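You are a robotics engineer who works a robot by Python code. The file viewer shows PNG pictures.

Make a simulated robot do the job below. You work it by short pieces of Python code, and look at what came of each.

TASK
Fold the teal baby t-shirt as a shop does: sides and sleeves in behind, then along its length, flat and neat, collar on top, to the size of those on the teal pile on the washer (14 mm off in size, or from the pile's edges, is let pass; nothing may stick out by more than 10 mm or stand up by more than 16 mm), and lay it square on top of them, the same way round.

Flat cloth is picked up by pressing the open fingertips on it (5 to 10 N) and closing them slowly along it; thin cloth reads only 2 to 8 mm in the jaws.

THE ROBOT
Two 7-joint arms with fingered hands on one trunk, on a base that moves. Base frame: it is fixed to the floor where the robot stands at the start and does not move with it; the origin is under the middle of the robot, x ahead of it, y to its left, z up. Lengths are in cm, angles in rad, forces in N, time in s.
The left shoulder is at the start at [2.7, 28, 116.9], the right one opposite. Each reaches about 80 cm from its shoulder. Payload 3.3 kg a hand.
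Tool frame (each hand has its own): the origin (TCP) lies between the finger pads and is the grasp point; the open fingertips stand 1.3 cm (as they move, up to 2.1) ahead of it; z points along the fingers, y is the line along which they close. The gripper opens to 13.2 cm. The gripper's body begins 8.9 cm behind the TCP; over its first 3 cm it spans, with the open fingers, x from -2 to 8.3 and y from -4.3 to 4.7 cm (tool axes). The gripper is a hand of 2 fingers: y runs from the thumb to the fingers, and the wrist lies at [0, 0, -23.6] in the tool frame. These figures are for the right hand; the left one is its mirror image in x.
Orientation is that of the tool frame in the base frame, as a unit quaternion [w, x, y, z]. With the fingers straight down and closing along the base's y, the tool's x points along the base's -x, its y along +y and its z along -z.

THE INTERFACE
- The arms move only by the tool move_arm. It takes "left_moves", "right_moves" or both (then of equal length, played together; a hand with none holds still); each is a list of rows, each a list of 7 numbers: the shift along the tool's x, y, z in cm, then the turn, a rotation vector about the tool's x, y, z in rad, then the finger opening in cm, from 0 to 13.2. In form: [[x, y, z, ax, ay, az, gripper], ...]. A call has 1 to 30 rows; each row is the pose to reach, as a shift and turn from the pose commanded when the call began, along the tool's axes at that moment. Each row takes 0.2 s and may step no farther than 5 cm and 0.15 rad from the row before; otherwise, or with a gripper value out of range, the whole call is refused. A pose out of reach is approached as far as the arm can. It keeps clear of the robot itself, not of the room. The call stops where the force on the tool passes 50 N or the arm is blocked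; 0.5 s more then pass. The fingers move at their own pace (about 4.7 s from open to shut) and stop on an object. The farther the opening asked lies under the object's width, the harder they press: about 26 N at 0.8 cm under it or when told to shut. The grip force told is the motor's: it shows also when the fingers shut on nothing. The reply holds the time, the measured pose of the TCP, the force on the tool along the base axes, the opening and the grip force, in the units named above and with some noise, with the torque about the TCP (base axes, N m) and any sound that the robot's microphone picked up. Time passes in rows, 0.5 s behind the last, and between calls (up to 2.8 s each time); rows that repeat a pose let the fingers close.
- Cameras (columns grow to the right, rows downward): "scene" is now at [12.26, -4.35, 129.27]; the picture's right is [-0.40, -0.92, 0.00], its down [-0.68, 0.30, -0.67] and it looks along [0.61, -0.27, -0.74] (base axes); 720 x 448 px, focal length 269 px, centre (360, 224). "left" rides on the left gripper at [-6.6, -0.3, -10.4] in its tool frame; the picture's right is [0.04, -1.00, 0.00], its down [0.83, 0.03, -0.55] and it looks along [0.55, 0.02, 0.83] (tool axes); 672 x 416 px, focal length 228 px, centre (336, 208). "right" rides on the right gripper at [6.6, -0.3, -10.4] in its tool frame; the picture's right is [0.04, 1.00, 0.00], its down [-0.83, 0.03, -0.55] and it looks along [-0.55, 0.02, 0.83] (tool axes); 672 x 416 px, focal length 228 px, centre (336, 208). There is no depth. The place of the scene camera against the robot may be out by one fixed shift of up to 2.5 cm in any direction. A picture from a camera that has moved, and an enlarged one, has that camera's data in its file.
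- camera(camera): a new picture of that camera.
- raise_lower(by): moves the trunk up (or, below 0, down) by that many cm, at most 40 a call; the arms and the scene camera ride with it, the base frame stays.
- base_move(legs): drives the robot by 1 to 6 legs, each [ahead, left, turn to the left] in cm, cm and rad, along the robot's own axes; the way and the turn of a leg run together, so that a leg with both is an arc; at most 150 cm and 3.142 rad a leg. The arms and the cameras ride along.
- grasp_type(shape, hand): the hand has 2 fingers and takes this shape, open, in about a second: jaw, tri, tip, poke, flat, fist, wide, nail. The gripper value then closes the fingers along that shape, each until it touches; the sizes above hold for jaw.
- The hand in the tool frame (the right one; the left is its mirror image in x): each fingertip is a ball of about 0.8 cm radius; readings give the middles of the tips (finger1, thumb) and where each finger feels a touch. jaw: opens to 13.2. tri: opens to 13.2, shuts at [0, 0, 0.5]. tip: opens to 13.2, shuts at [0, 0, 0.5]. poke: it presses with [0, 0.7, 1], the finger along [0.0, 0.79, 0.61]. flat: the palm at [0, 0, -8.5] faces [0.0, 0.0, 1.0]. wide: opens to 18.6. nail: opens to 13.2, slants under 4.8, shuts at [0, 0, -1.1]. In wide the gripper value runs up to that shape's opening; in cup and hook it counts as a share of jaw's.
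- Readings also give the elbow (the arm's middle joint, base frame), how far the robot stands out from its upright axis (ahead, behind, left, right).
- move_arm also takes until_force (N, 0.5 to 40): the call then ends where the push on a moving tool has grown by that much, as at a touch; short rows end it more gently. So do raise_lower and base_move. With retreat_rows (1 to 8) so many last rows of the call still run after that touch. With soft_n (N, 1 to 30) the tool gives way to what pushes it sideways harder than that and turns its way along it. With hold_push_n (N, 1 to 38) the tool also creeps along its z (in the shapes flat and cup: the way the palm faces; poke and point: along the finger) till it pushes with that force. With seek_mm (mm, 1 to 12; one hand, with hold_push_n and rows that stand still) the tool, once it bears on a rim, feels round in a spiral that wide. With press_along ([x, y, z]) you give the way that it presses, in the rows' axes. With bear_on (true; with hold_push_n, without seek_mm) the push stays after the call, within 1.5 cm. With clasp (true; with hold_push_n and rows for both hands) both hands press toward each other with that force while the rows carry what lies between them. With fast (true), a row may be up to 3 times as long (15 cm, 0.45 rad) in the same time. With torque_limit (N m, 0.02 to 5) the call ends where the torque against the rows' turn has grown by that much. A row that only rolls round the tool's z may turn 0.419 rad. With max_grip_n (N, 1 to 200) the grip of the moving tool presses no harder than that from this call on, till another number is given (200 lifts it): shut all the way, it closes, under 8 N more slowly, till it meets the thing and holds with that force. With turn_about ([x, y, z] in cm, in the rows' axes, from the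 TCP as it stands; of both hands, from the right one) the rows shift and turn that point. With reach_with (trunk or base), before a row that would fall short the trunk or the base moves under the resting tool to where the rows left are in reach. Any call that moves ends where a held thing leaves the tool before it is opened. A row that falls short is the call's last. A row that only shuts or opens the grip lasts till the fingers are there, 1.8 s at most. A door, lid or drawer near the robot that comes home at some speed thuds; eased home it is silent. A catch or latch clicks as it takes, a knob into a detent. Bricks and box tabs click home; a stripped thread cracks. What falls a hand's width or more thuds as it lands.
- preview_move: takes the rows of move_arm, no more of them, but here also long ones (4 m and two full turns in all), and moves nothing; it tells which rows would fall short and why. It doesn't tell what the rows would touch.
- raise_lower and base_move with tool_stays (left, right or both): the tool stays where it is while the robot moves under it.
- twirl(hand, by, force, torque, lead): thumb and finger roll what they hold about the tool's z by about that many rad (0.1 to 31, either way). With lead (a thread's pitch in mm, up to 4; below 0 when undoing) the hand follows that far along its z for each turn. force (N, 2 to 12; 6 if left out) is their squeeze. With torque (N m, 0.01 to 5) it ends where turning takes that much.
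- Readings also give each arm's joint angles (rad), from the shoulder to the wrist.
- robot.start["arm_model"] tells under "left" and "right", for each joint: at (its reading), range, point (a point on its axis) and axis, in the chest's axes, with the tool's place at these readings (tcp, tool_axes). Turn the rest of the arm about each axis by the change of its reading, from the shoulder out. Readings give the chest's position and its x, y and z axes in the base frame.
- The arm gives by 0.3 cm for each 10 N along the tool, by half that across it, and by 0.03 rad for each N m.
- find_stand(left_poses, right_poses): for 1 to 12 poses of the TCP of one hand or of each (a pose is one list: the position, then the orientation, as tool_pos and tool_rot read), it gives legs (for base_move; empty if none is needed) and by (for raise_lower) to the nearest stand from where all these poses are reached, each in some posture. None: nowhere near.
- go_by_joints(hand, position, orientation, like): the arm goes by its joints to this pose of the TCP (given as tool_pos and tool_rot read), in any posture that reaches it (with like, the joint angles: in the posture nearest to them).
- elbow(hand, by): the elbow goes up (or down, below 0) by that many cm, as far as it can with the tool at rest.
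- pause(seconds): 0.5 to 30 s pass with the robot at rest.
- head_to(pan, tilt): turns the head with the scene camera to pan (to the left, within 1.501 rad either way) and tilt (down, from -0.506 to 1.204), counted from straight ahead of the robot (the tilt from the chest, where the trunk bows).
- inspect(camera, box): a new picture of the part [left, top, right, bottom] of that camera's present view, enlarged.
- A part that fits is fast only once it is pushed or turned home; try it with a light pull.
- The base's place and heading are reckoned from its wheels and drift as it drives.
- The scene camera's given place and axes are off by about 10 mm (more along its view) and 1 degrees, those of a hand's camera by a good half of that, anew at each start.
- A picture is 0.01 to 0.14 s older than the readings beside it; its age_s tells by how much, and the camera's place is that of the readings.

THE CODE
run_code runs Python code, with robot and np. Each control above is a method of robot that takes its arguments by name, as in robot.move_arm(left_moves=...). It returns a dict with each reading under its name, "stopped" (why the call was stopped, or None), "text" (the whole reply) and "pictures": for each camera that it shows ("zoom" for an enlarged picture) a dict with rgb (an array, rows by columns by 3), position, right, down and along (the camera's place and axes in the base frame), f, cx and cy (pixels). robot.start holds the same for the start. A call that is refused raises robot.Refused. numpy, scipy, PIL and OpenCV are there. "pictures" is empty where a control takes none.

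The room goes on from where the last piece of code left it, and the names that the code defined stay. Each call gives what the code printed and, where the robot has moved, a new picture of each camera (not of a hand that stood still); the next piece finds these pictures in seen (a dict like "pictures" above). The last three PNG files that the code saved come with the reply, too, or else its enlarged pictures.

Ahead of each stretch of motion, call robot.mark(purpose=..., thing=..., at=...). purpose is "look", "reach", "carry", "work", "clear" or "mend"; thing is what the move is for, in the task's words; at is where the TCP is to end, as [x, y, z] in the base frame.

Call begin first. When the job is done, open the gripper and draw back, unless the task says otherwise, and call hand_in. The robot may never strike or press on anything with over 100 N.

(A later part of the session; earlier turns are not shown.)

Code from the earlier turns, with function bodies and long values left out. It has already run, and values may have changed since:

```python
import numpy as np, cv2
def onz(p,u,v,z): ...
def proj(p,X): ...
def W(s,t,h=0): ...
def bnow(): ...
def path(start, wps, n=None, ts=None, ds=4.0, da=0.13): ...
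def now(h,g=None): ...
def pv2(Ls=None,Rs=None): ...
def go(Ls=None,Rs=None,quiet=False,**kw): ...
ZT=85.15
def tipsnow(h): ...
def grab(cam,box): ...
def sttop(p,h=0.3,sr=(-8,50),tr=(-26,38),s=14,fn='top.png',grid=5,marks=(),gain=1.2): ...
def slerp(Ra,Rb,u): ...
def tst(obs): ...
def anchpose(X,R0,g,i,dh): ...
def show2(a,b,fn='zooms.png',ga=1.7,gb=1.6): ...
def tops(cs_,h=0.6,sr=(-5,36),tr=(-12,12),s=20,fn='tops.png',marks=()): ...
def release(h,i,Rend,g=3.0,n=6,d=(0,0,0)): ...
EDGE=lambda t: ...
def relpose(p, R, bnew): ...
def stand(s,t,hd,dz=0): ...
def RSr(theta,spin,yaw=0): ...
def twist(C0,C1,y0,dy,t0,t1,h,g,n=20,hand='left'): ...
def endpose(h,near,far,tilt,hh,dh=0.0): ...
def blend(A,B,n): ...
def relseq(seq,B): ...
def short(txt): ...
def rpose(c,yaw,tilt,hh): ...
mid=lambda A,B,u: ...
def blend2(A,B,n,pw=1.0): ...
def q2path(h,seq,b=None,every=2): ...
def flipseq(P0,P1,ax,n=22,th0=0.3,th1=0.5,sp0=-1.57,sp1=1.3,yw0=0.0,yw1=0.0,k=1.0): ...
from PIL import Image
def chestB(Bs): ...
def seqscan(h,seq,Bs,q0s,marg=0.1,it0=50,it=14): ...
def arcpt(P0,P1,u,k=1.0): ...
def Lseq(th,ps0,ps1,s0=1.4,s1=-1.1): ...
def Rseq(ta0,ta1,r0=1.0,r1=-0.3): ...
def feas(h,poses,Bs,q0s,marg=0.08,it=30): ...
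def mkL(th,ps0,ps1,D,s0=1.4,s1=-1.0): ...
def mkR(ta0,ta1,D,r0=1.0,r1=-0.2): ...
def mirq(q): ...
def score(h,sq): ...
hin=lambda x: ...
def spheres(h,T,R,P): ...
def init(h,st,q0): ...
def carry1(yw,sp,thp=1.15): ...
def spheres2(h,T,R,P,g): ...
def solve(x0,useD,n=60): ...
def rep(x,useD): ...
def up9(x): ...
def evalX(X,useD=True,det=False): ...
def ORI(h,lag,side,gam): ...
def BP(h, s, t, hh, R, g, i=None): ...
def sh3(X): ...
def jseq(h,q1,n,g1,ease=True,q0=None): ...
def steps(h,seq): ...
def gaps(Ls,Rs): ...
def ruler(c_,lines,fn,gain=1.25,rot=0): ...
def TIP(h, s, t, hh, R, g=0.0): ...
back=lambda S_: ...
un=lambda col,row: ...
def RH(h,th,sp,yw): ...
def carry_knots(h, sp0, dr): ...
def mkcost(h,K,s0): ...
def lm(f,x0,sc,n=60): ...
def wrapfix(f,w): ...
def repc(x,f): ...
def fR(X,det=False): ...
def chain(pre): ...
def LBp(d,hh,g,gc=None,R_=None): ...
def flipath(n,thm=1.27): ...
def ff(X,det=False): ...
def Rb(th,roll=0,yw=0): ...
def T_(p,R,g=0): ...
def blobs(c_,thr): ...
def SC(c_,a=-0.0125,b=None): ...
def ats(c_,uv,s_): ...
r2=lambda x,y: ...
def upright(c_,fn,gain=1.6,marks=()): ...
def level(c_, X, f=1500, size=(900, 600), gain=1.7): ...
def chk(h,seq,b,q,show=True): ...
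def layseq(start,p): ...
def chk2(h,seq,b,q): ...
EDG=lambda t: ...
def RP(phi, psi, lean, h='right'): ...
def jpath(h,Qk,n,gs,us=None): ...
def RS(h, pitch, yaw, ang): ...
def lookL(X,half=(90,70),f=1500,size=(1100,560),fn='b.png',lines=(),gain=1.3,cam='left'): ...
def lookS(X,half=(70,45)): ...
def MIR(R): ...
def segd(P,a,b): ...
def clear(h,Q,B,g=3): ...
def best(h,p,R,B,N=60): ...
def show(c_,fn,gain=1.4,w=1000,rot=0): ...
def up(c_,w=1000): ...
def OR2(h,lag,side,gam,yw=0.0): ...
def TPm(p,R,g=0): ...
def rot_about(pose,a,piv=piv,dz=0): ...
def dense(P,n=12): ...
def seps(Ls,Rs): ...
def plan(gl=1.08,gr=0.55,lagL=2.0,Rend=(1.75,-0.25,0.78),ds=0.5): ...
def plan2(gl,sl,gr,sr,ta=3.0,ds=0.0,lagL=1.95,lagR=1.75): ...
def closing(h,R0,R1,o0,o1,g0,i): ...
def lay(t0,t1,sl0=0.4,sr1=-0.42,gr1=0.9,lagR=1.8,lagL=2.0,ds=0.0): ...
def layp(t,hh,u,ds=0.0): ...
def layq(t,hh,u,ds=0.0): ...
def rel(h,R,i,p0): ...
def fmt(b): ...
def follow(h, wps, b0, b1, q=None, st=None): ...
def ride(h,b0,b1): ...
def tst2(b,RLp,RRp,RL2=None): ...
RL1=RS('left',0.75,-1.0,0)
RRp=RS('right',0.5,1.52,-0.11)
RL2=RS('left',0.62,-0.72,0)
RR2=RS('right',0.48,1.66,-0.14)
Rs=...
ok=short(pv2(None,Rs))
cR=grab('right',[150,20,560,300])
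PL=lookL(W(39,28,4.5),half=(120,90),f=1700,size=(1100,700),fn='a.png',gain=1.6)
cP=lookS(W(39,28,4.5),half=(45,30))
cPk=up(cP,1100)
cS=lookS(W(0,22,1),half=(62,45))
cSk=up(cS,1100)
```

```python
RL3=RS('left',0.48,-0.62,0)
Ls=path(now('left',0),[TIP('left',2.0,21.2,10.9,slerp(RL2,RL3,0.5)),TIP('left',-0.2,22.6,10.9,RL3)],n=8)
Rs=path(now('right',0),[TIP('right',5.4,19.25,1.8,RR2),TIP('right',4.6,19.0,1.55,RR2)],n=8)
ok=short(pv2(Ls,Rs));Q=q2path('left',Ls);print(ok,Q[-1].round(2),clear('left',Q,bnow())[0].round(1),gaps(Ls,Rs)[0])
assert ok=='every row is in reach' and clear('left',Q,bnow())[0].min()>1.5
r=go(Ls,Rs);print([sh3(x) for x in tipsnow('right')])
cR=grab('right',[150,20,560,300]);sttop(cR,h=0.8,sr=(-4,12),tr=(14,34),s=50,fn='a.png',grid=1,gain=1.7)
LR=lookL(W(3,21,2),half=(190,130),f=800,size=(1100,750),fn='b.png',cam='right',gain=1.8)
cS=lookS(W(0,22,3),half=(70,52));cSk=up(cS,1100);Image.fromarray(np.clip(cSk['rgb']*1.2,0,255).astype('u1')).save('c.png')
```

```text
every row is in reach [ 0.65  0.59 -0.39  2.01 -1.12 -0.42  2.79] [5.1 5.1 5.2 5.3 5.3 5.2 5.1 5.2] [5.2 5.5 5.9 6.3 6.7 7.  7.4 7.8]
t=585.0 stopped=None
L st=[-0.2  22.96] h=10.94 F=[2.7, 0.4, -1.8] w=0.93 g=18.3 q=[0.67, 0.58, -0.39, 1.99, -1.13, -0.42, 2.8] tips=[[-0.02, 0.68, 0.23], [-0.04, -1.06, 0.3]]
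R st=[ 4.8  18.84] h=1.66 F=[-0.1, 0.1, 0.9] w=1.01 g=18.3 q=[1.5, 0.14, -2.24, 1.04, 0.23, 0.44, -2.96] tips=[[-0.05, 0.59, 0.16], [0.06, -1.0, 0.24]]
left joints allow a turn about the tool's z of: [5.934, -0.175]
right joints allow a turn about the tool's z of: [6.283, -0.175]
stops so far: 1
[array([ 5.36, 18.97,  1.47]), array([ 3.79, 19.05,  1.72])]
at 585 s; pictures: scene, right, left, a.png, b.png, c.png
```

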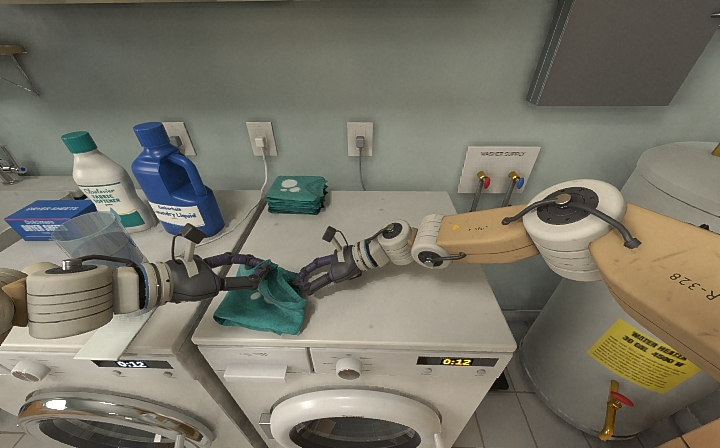

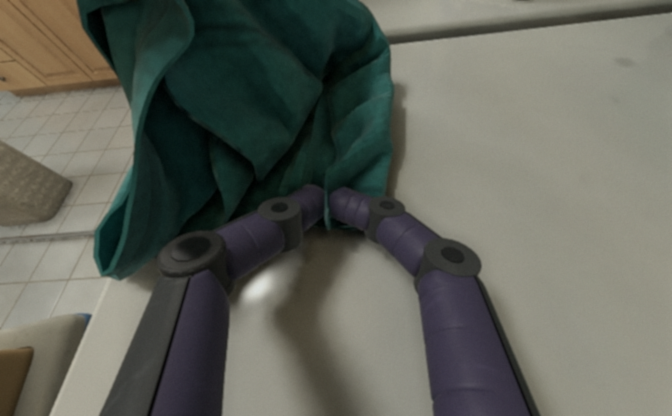

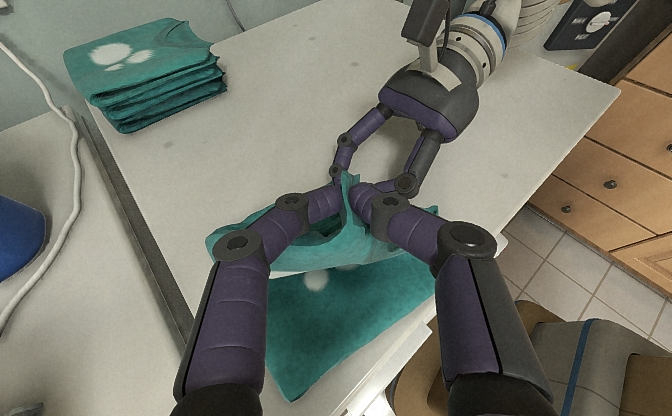

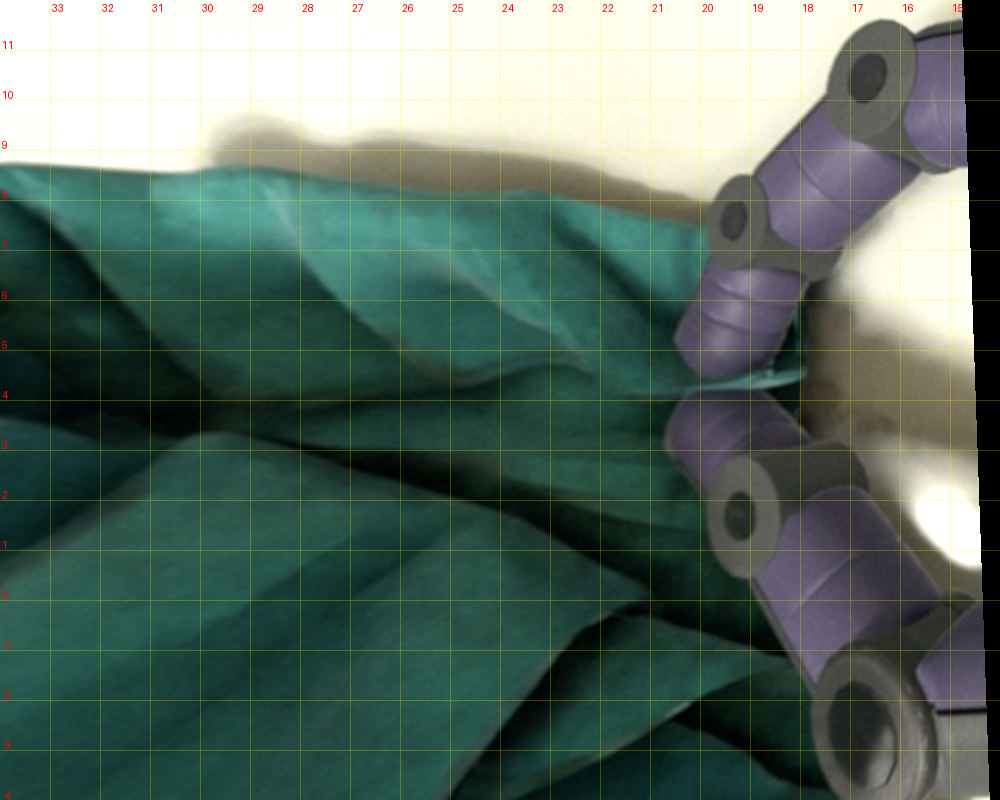

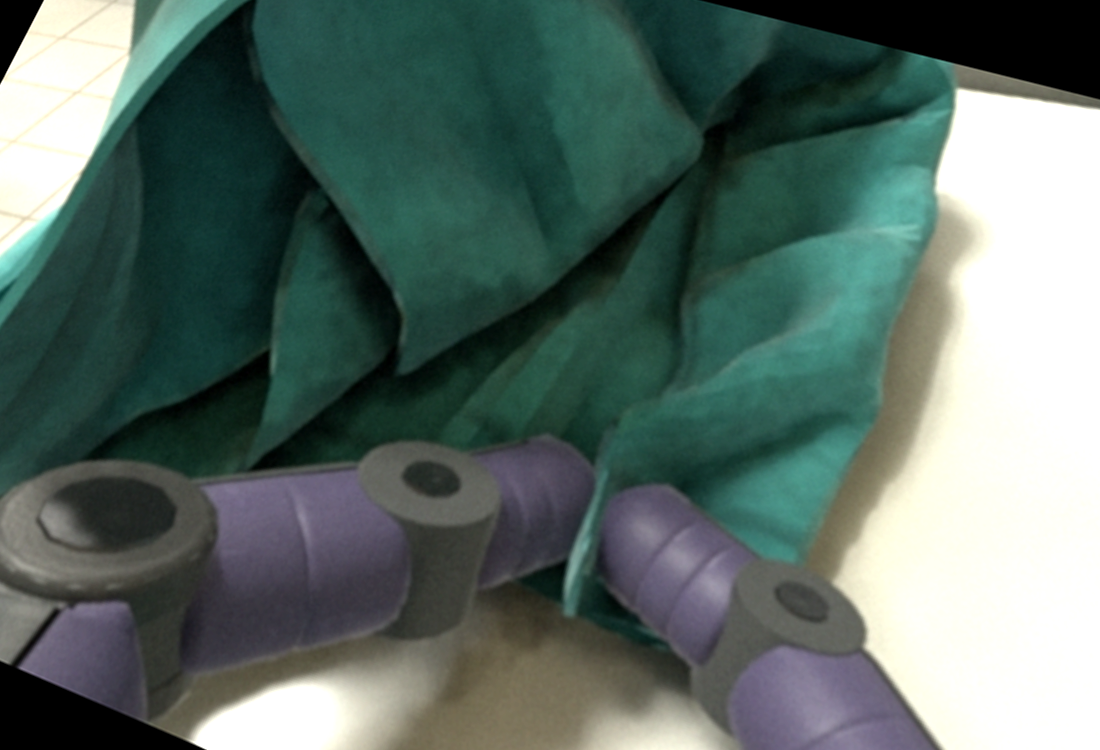

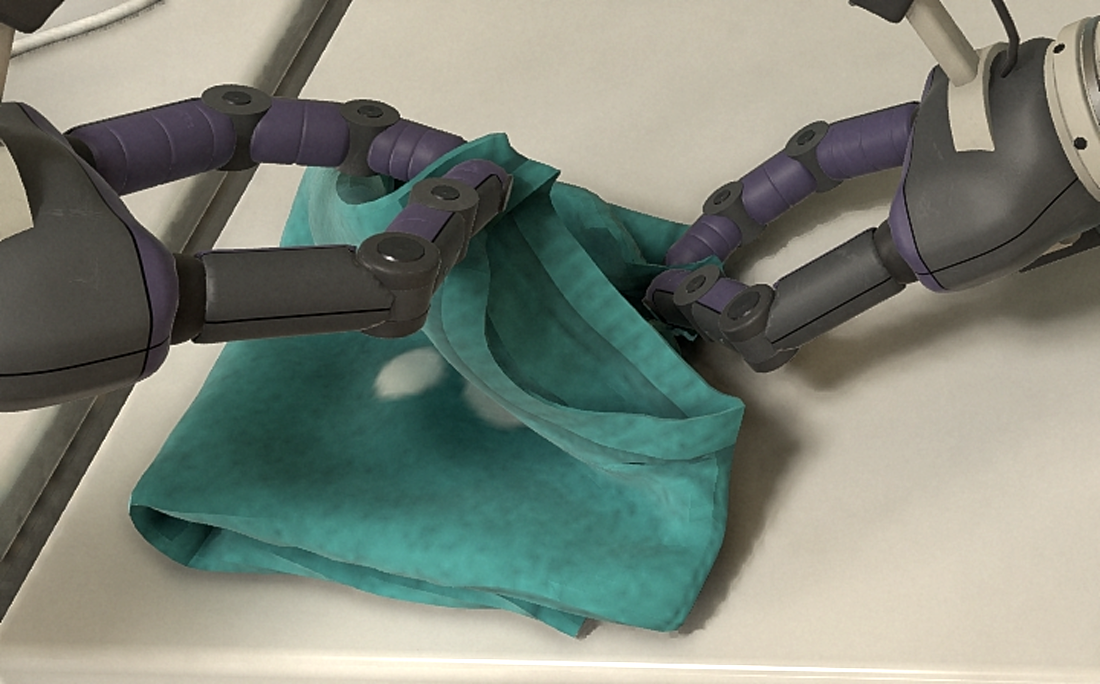

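```python
Rs=[TIP('right',4.75,18.95,1.4,RR2),TIP('right',5.0,18.9,1.35,RR2),TIP('right',5.25,18.9,1.35,RR2)]
Rs+=[BP('right',6.0,18.9,1.25,RR2,0.4,0)[:2]+(1.3,),BP('right',5.95,18.95,1.3,RR2,1.3,0)[:2]+(1.7,),BP('right',5.9,19.0,1.35,RR2,1.9,0)[:2]+(2.0,),BP('right',5.8,19.05,1.4,RR2,2.0,0),BP('right',5.6,19.1,1.45,RR2,2.0,0)]
r=go(None,Rs);print([sh3(x) for x in tipsnow('right')])
cR=grab('right',[150,20,560,300]);sttop(cR,h=0.8,sr=(-4,12),tr=(14,34),s=50,fn='a.png',grid=1,gain=1.7)
LR=lookL(W(4,21,2),half=(190,130),f=900,size=(1100,750),fn='b.png',cam='right',gain=1.8)
```

```text
t=587.2 stopped=None
L st=[-0.2  22.95] h=10.95 F=[2.6, 0.4, -1.7] w=0.93 g=17.6 q=[0.67, 0.58, -0.39, 1.99, -1.13, -0.42, 2.8] tips=[[-0.02, 0.68, 0.23], [-0.04, -1.06, 0.3]]
R st=[ 3.89 18.62] h=1.92 F=[-0.2, -0.3, 0.8] w=1.99 g=0.0 q=[1.52, 0.17, -2.25, 1.12, 0.23, 0.38, -2.97] tips=[[-0.01, 1.91, 0.5], [0.01, -1.79, 0.54]]
right joints allow a turn about the tool's z of: [6.283, -0.175]
stops so far: 1
[array([ 5.75, 19.1 ,  1.44]), array([ 2.08, 19.06,  1.91])]
at 588 s; pictures: scene, right, a.png, b.png
```

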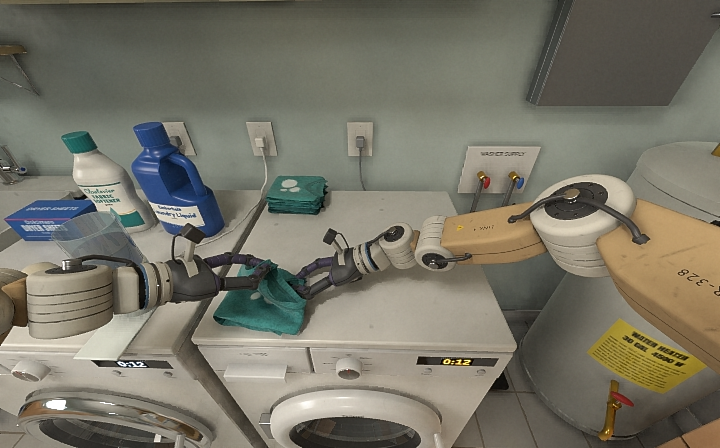

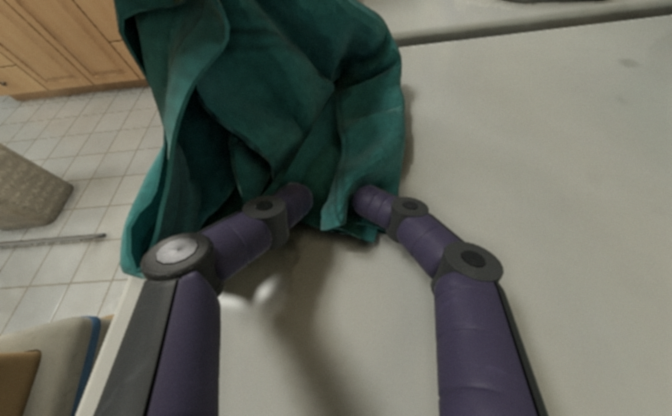

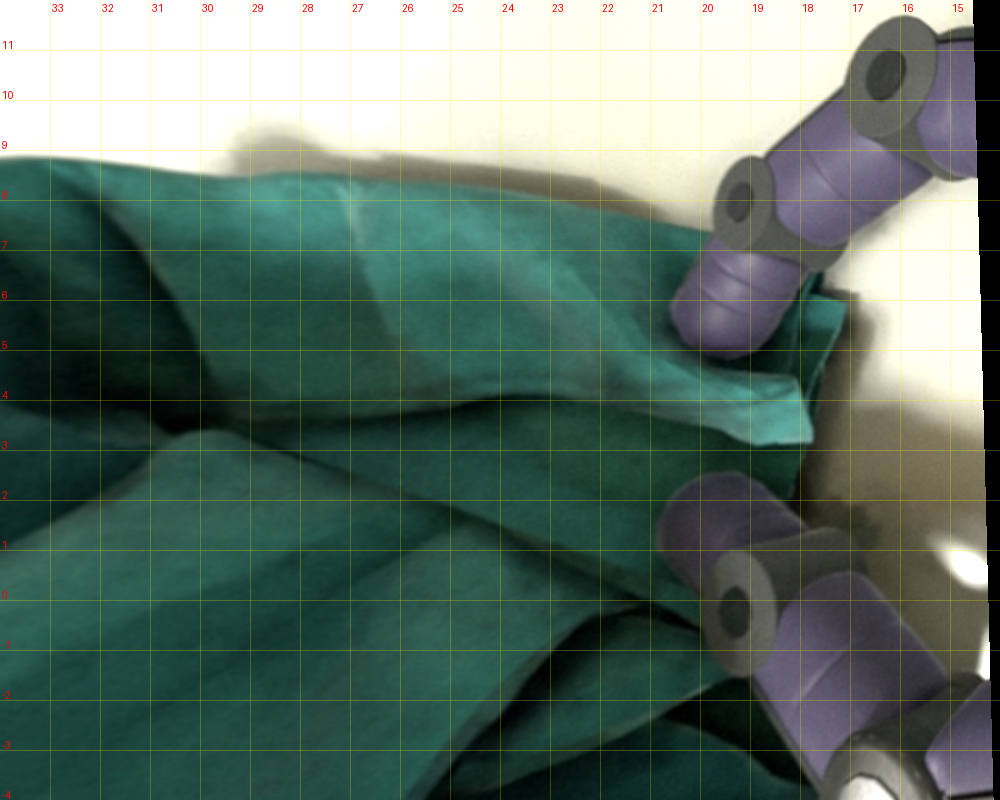

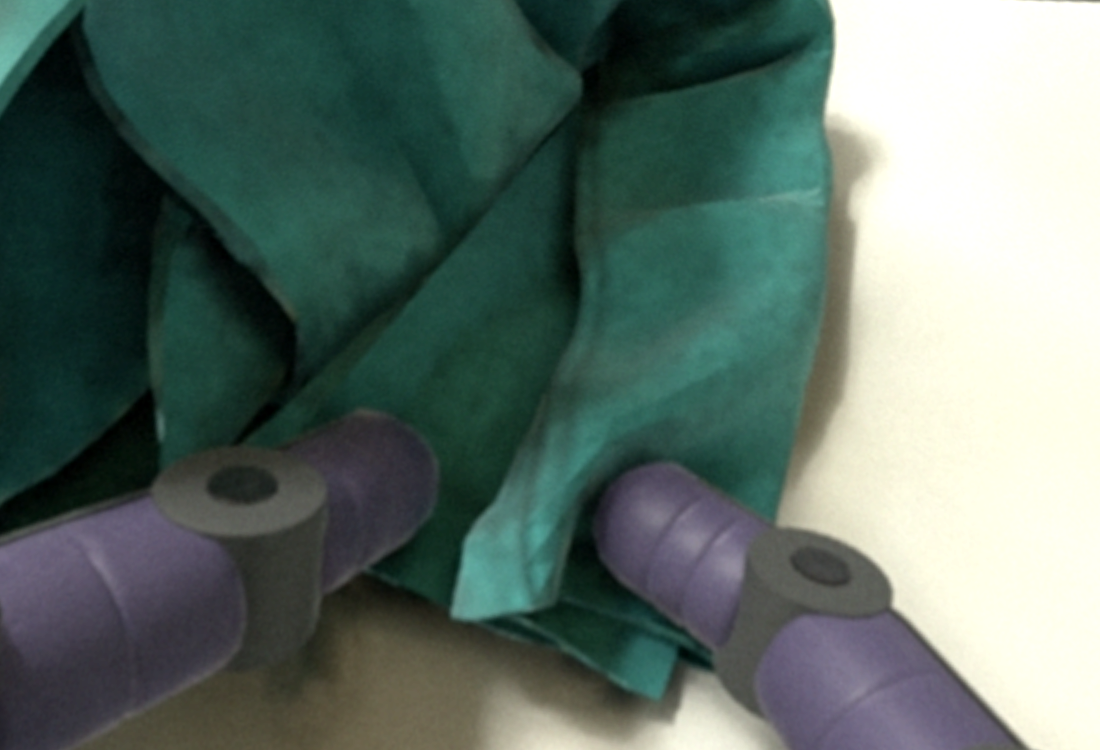

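```python
Rs=[BP('right',5.7,19.2,1.2,RR2,2.0,0),BP('right',5.8,19.2,1.05,RR2,2.0,0),BP('right',6.2,19.15,1.05,RR2,2.0,0),BP('right',6.6,19.1,1.05,RR2,2.0,0),BP('right',6.65,19.1,1.5,RR2,2.0,0),BP('right',6.6,19.1,1.8,RR2,2.0,0)]
r=go(None,Rs);print([sh3(x) for x in tipsnow('right')])
cR=grab('right',[130,20,540,300]);sttop(cR,h=0.8,sr=(-4,12),tr=(14,34),s=50,fn='a.png',grid=1,gain=1.7)
LR=lookL(W(4,21,2),half=(190,130),f=900,size=(1100,750),fn='b.png',cam='right',gain=1.8)
cS=lookS(W(0,22,3),half=(70,52));cSk=up(cS,1100);Image.fromarray(np.clip(cSk['rgb']*1.3,0,255).astype('u1')).save('c.png')
```

```text
t=589.9 stopped=None
L st=[-0.2  22.93] h=11.00 F=[2.8, 0.3, -1.8] w=0.93 g=17.9 q=[0.67, 0.58, -0.39, 1.99, -1.13, -0.42, 2.8] tips=[[-0.02, 0.68, 0.23], [-0.04, -1.06, 0.3]]
R st=[ 4.9  18.63] h=2.22 F=[-0.1, -0.1, 0.3] w=1.96 g=0.1 q=[1.52, 0.16, -2.24, 1.06, 0.23, 0.43, -2.96] tips=[[-0.01, 1.91, 0.5], [0.01, -1.79, 0.54]]
right joints allow a turn about the tool's z of: [6.283, -0.175]
stops so far: 1
[array([ 6.75, 19.11,  1.75]), array([ 3.08, 19.06,  2.2 ])]
at 590 s; pictures: scene, right, a.png, b.png, c.png
```

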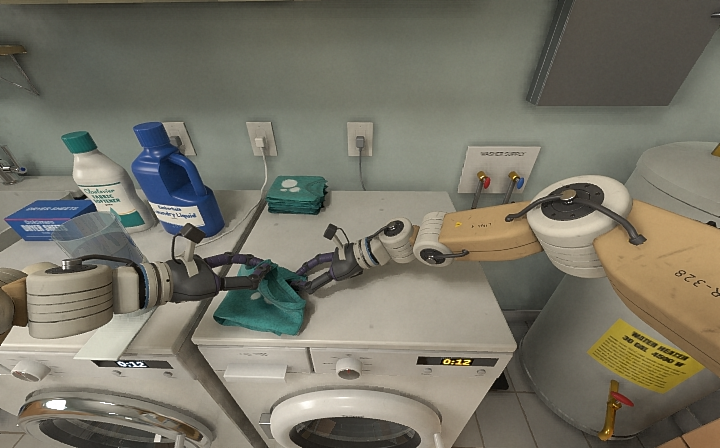

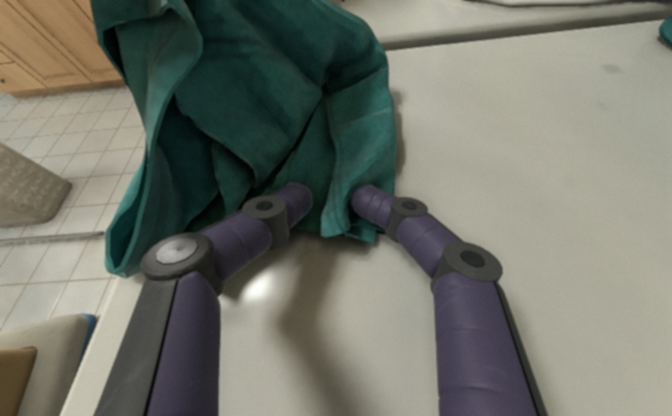

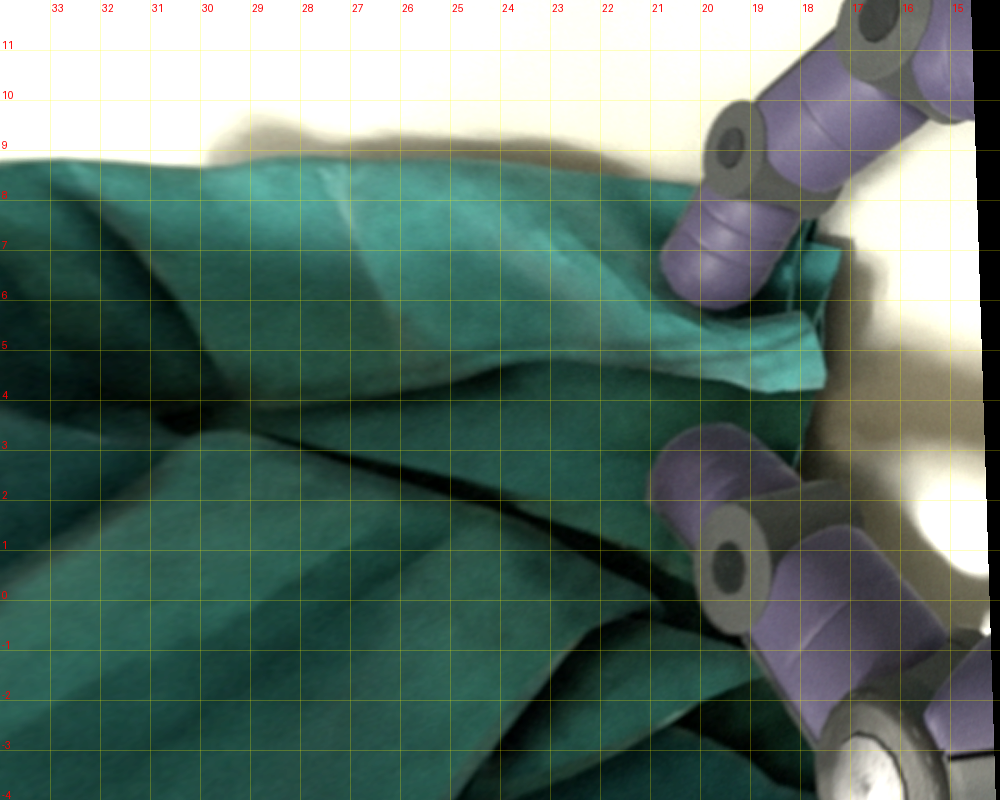

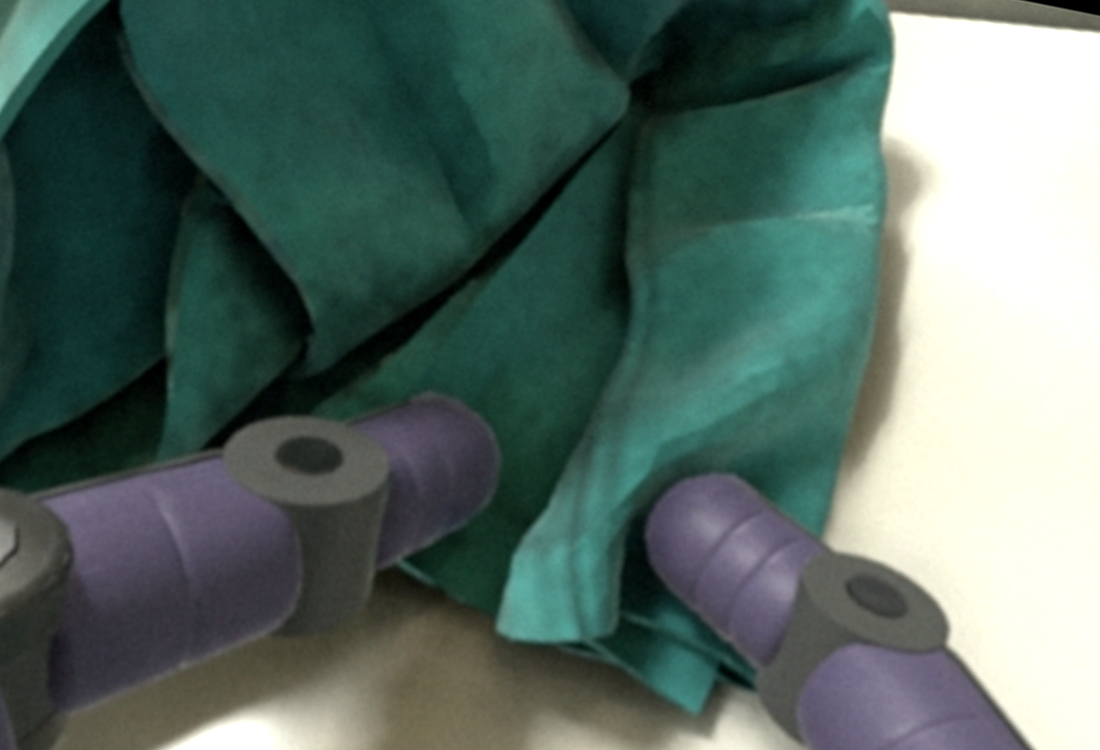

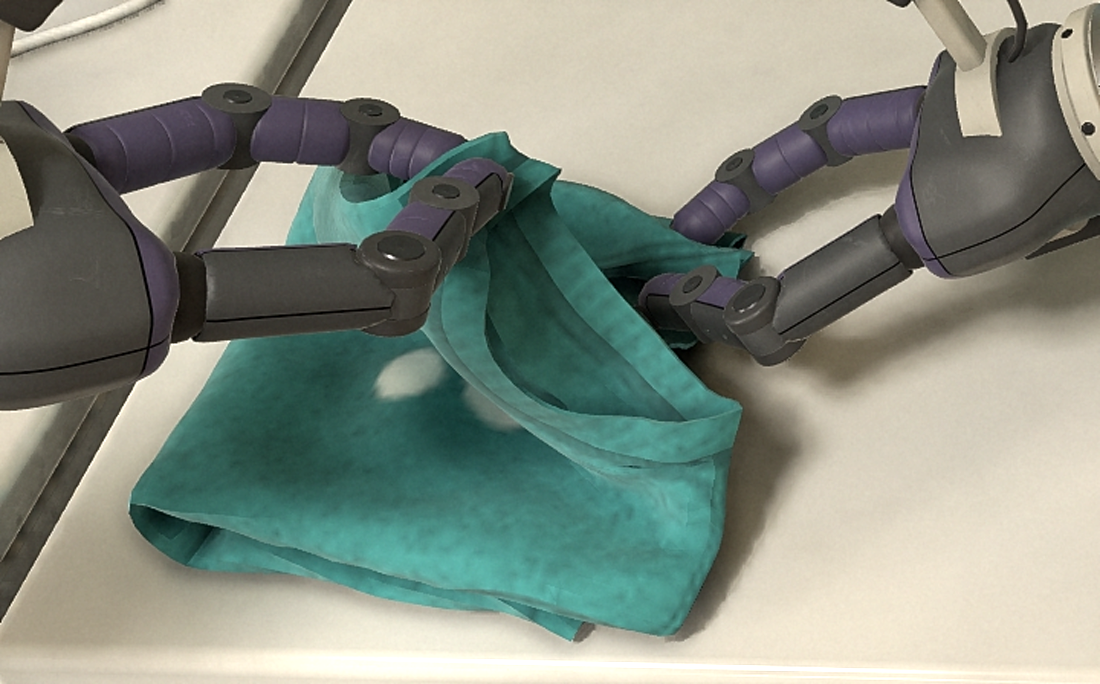

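```python
NR=lookL(W(-6,16,1),half=(70,90),f=1100,size=(900,700),fn='a.png',cam='right',gain=1.5)
NL=lookL(W(-6,28,1),half=(110,110),f=800,size=(900,700),fn='b.png',cam='left',gain=1.4)
print(sh3(NR['position']),sh3(NL['position']))
for h_ in (0.3,0.7,1.1): print(h_,sh3(onz(cSk,682,634,ZT+h_)))
print('right ball in scene',proj(cSk,tipsnow('right')[0]).round(),proj(cSk,tipsnow('right')[1]).round())
```

```text
[ 6.2  13.08 12.22] [-5.19 26.69 21.66]
0.3 [-7.19 16.12  0.3 ]
0.7 [-7.42 15.98  0.7 ]
1.1 [-7.64 15.85  1.1 ]
right ball in scene [716. 220.] [682. 295.]
at 590 s; pictures: a.png, b.png
```

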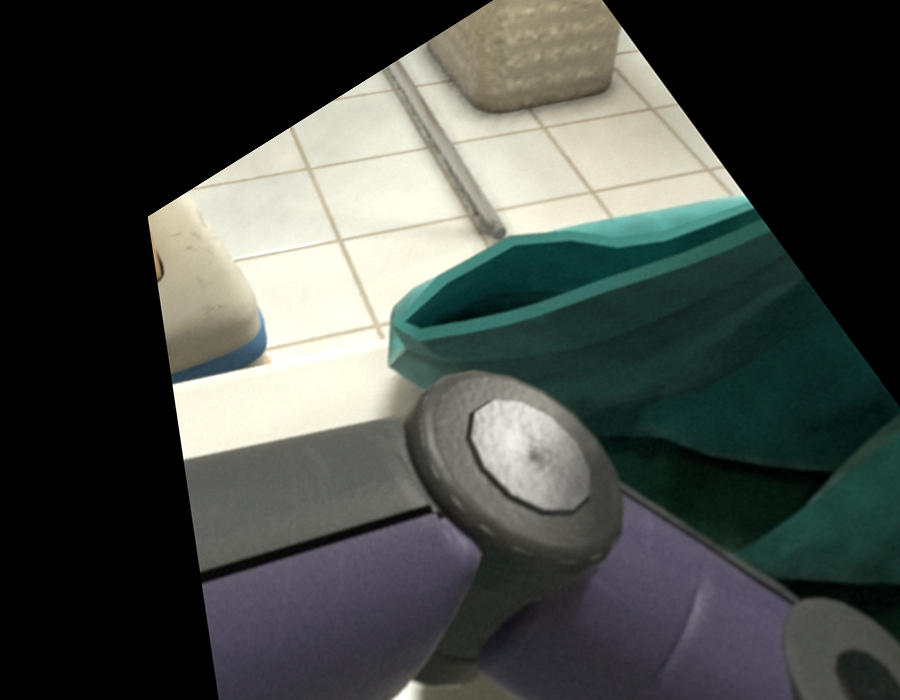

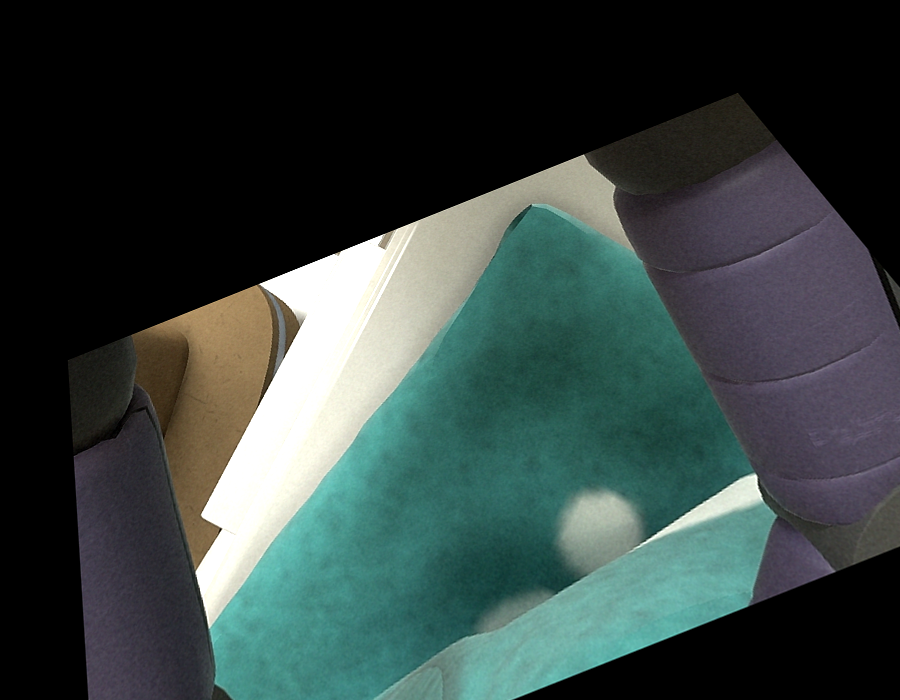

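```python
for uv,h_ in [((530,205),2.2),((505,240),2.2),((460,310),1.8),((380,410),1.5),((290,520),1.3),((215,625),1.1)]: print(sh3(onz(NL,*uv,ZT+h_)))
print('washer edge',[sh3(onz(NL,*uv,ZT)) for uv in [(405,228),(200,590)]])
```

```text
[-6.17 32.02  2.2 ]
[-6.24 30.95  2.2 ]
[-6.29 28.93  1.8 ]
[-6.68 25.76  1.5 ]
[-7.14 22.22  1.3 ]
[-7.36 18.99  1.1 ]
washer edge [array([-8.86, 30.27,  0.  ]), array([-8.31, 19.13,  0.  ])]
at 590 s; pictures: none, as the robot has not moved
```

```python
Rs=[BP('right',s_,t_,h_,RR2,2.0,0) for s_,t_,h_ in ((6.9,19.6,2.5),(7.3,21.0,2.7),(7.4,21.6,2.2),(7.3,21.6,1.75),(6.8,21.5,1.7),(6.3,21.4,1.65),(5.8,21.3,1.6))]
r=go(None,Rs);print([sh3(x) for x in tipsnow('right')])
cR=grab('right',[130,20,540,320]);sttop(cR,h=0.8,sr=(-4,12),tr=(14,34),s=50,fn='a.png',grid=1,gain=1.7)
LR=lookL(W(4,22,2),half=(190,130),f=900,size=(1100,750),fn='b.png',cam='right',gain=1.8)
```

```text
t=591.9 stopped=None
L st=[-0.2  22.95] h=10.99 F=[2.9, 0.3, -1.6] w=0.93 g=18.4 q=[0.67, 0.58, -0.39, 1.99, -1.13, -0.42, 2.8] tips=[[-0.02, 0.68, 0.23], [-0.04, -1.06, 0.3]]
R st=[ 4.11 20.85] h=2.06 F=[-0.2, 0.1, 0.6] w=1.96 g=0.0 q=[1.5, 0.1, -2.23, 1.02, 0.21, 0.41, -2.95] tips=[[-0.01, 1.91, 0.5], [0.01, -1.79, 0.54]]
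right joints allow a turn about the tool's z of: [6.283, -0.349]
stops so far: 1
[array([ 5.96, 21.34,  1.59]), array([ 2.29, 21.29,  2.04])]
at 592 s; pictures: scene, right, a.png, b.png
```

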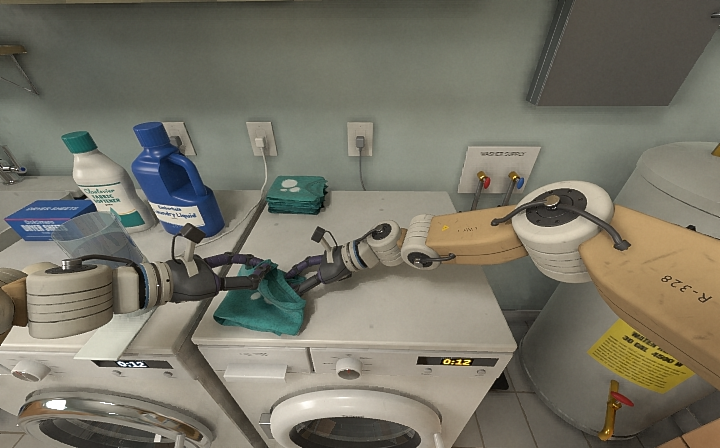

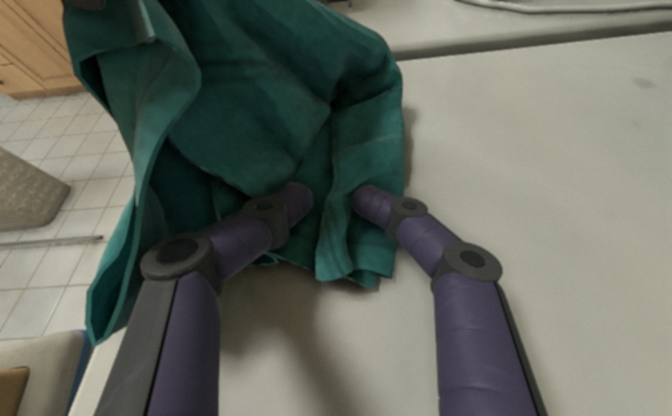

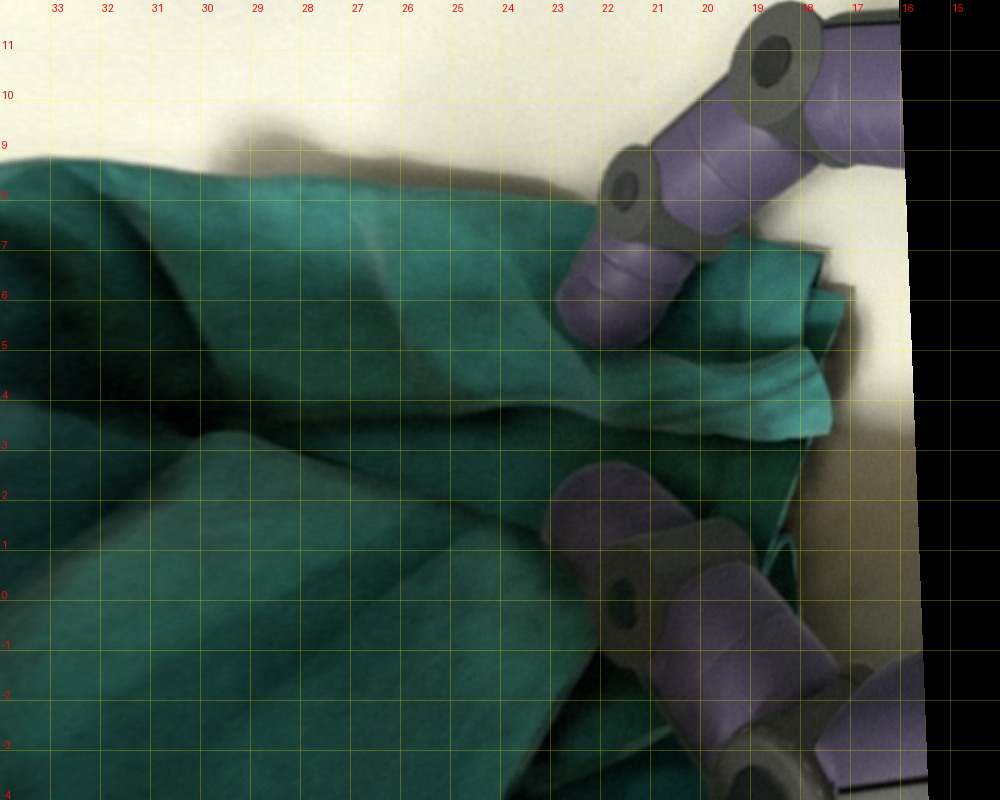

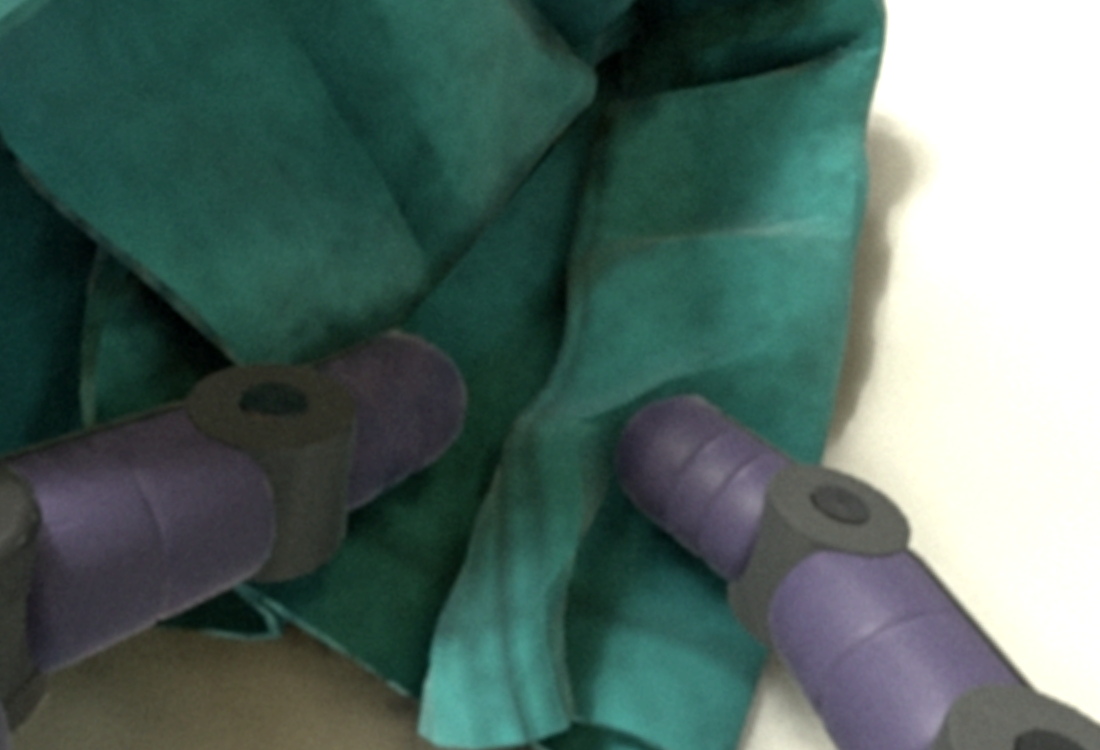

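```python
Rs=path(now('right'),[BP('right',6.2,21.1,2.8,RR2,2.0,0),BP('right',8.5,16,3.4,RR2,2.0,0),T_((13.5,11,3.2),RS('right',0.45,1.62,-0.25),2.0)],n=8)
Ls=[now('left',0)]*3+path(now('left',0),[TIP('left',2.6,20.6,9.6,slerp(RL3,RL2,0.8)),TIP('left',4.7,18.8,6.9,slerp(RL2,RL1,0.6)),TIP('left',5.7,17.9,4.8,RL1)],n=10)
Rs=Rs+[Rs[-1]]*5
ok=short(pv2(Ls,Rs));Q=q2path('left',Ls);print(ok,Q[-1].round(2),clear('left',Q,bnow())[0].round(1),gaps(Ls,Rs)[0],steps('left',Ls),steps('right',Rs))
assert ok=='every row is in reach' and clear('left',Q,bnow())[0].min()>1.5
robot.mark(purpose='mend',thing='teal baby t-shirt (far shoulder, laid back)',at=[float(x) for x in Ls[-1][0]])
r=go(Ls,Rs)
LR=lookL(W(5,21,2),half=(130,100),f=1400,size=(1100,750),fn='b.png',cam='right',gain=1.7)
LL=lookL(W(5,22,2),half=(200,140),f=700,size=(1000,750),fn='a.png')
cS=lookS(W(0,22,3),half=(70,52));cSk=up(cS,1100);Image.fromarray(np.clip(cSk['rgb']*1.3,0,255).astype('u1')).save('c.png')
```

```text
every row is in reach [ 1.11  0.29 -0.72  1.14 -1.3  -0.19  2.33] [5.1 5.1 5.1 5.  5.  4.8 4.6 4.4 4.3 4.1 4.2 3.8 3.5] [ 5.2  6.4  8.   8.   8.2  8.7  9.6 10.6  9.9  9.2  8.4  7.7  7. ] (np.float64(1.41), np.float64(0.048)) (np.float64(2.27), np.float64(0.031))
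t=595.8 stopped=None
L st=[ 5.78 18.15] h=4.97 F=[2.2, -0.2, -0.6] w=0.91 g=18.4 q=[1.15, 0.31, -0.78, 1.14, -1.26, -0.15, 2.37] tips=[[-0.03, 0.69, 0.22], [-0.04, -1.06, 0.3]]
R st=[13.54 10.53] h=3.26 F=[-0.1, -0.2, 0.8] w=1.96 g=0.1 q=[1.43, 0.26, -2.15, 0.74, 0.26, 0.77, -2.88] tips=[[-0.01, 1.91, 0.5], [0.01, -1.79, 0.54]]
left joints allow a turn about the tool's z of: [6.283, -0.873]
right joints allow a turn about the tool's z of: [6.283, -0.698]
stops so far: 1
at 596 s; pictures: scene, right, left, b.png, a.png, c.png
```

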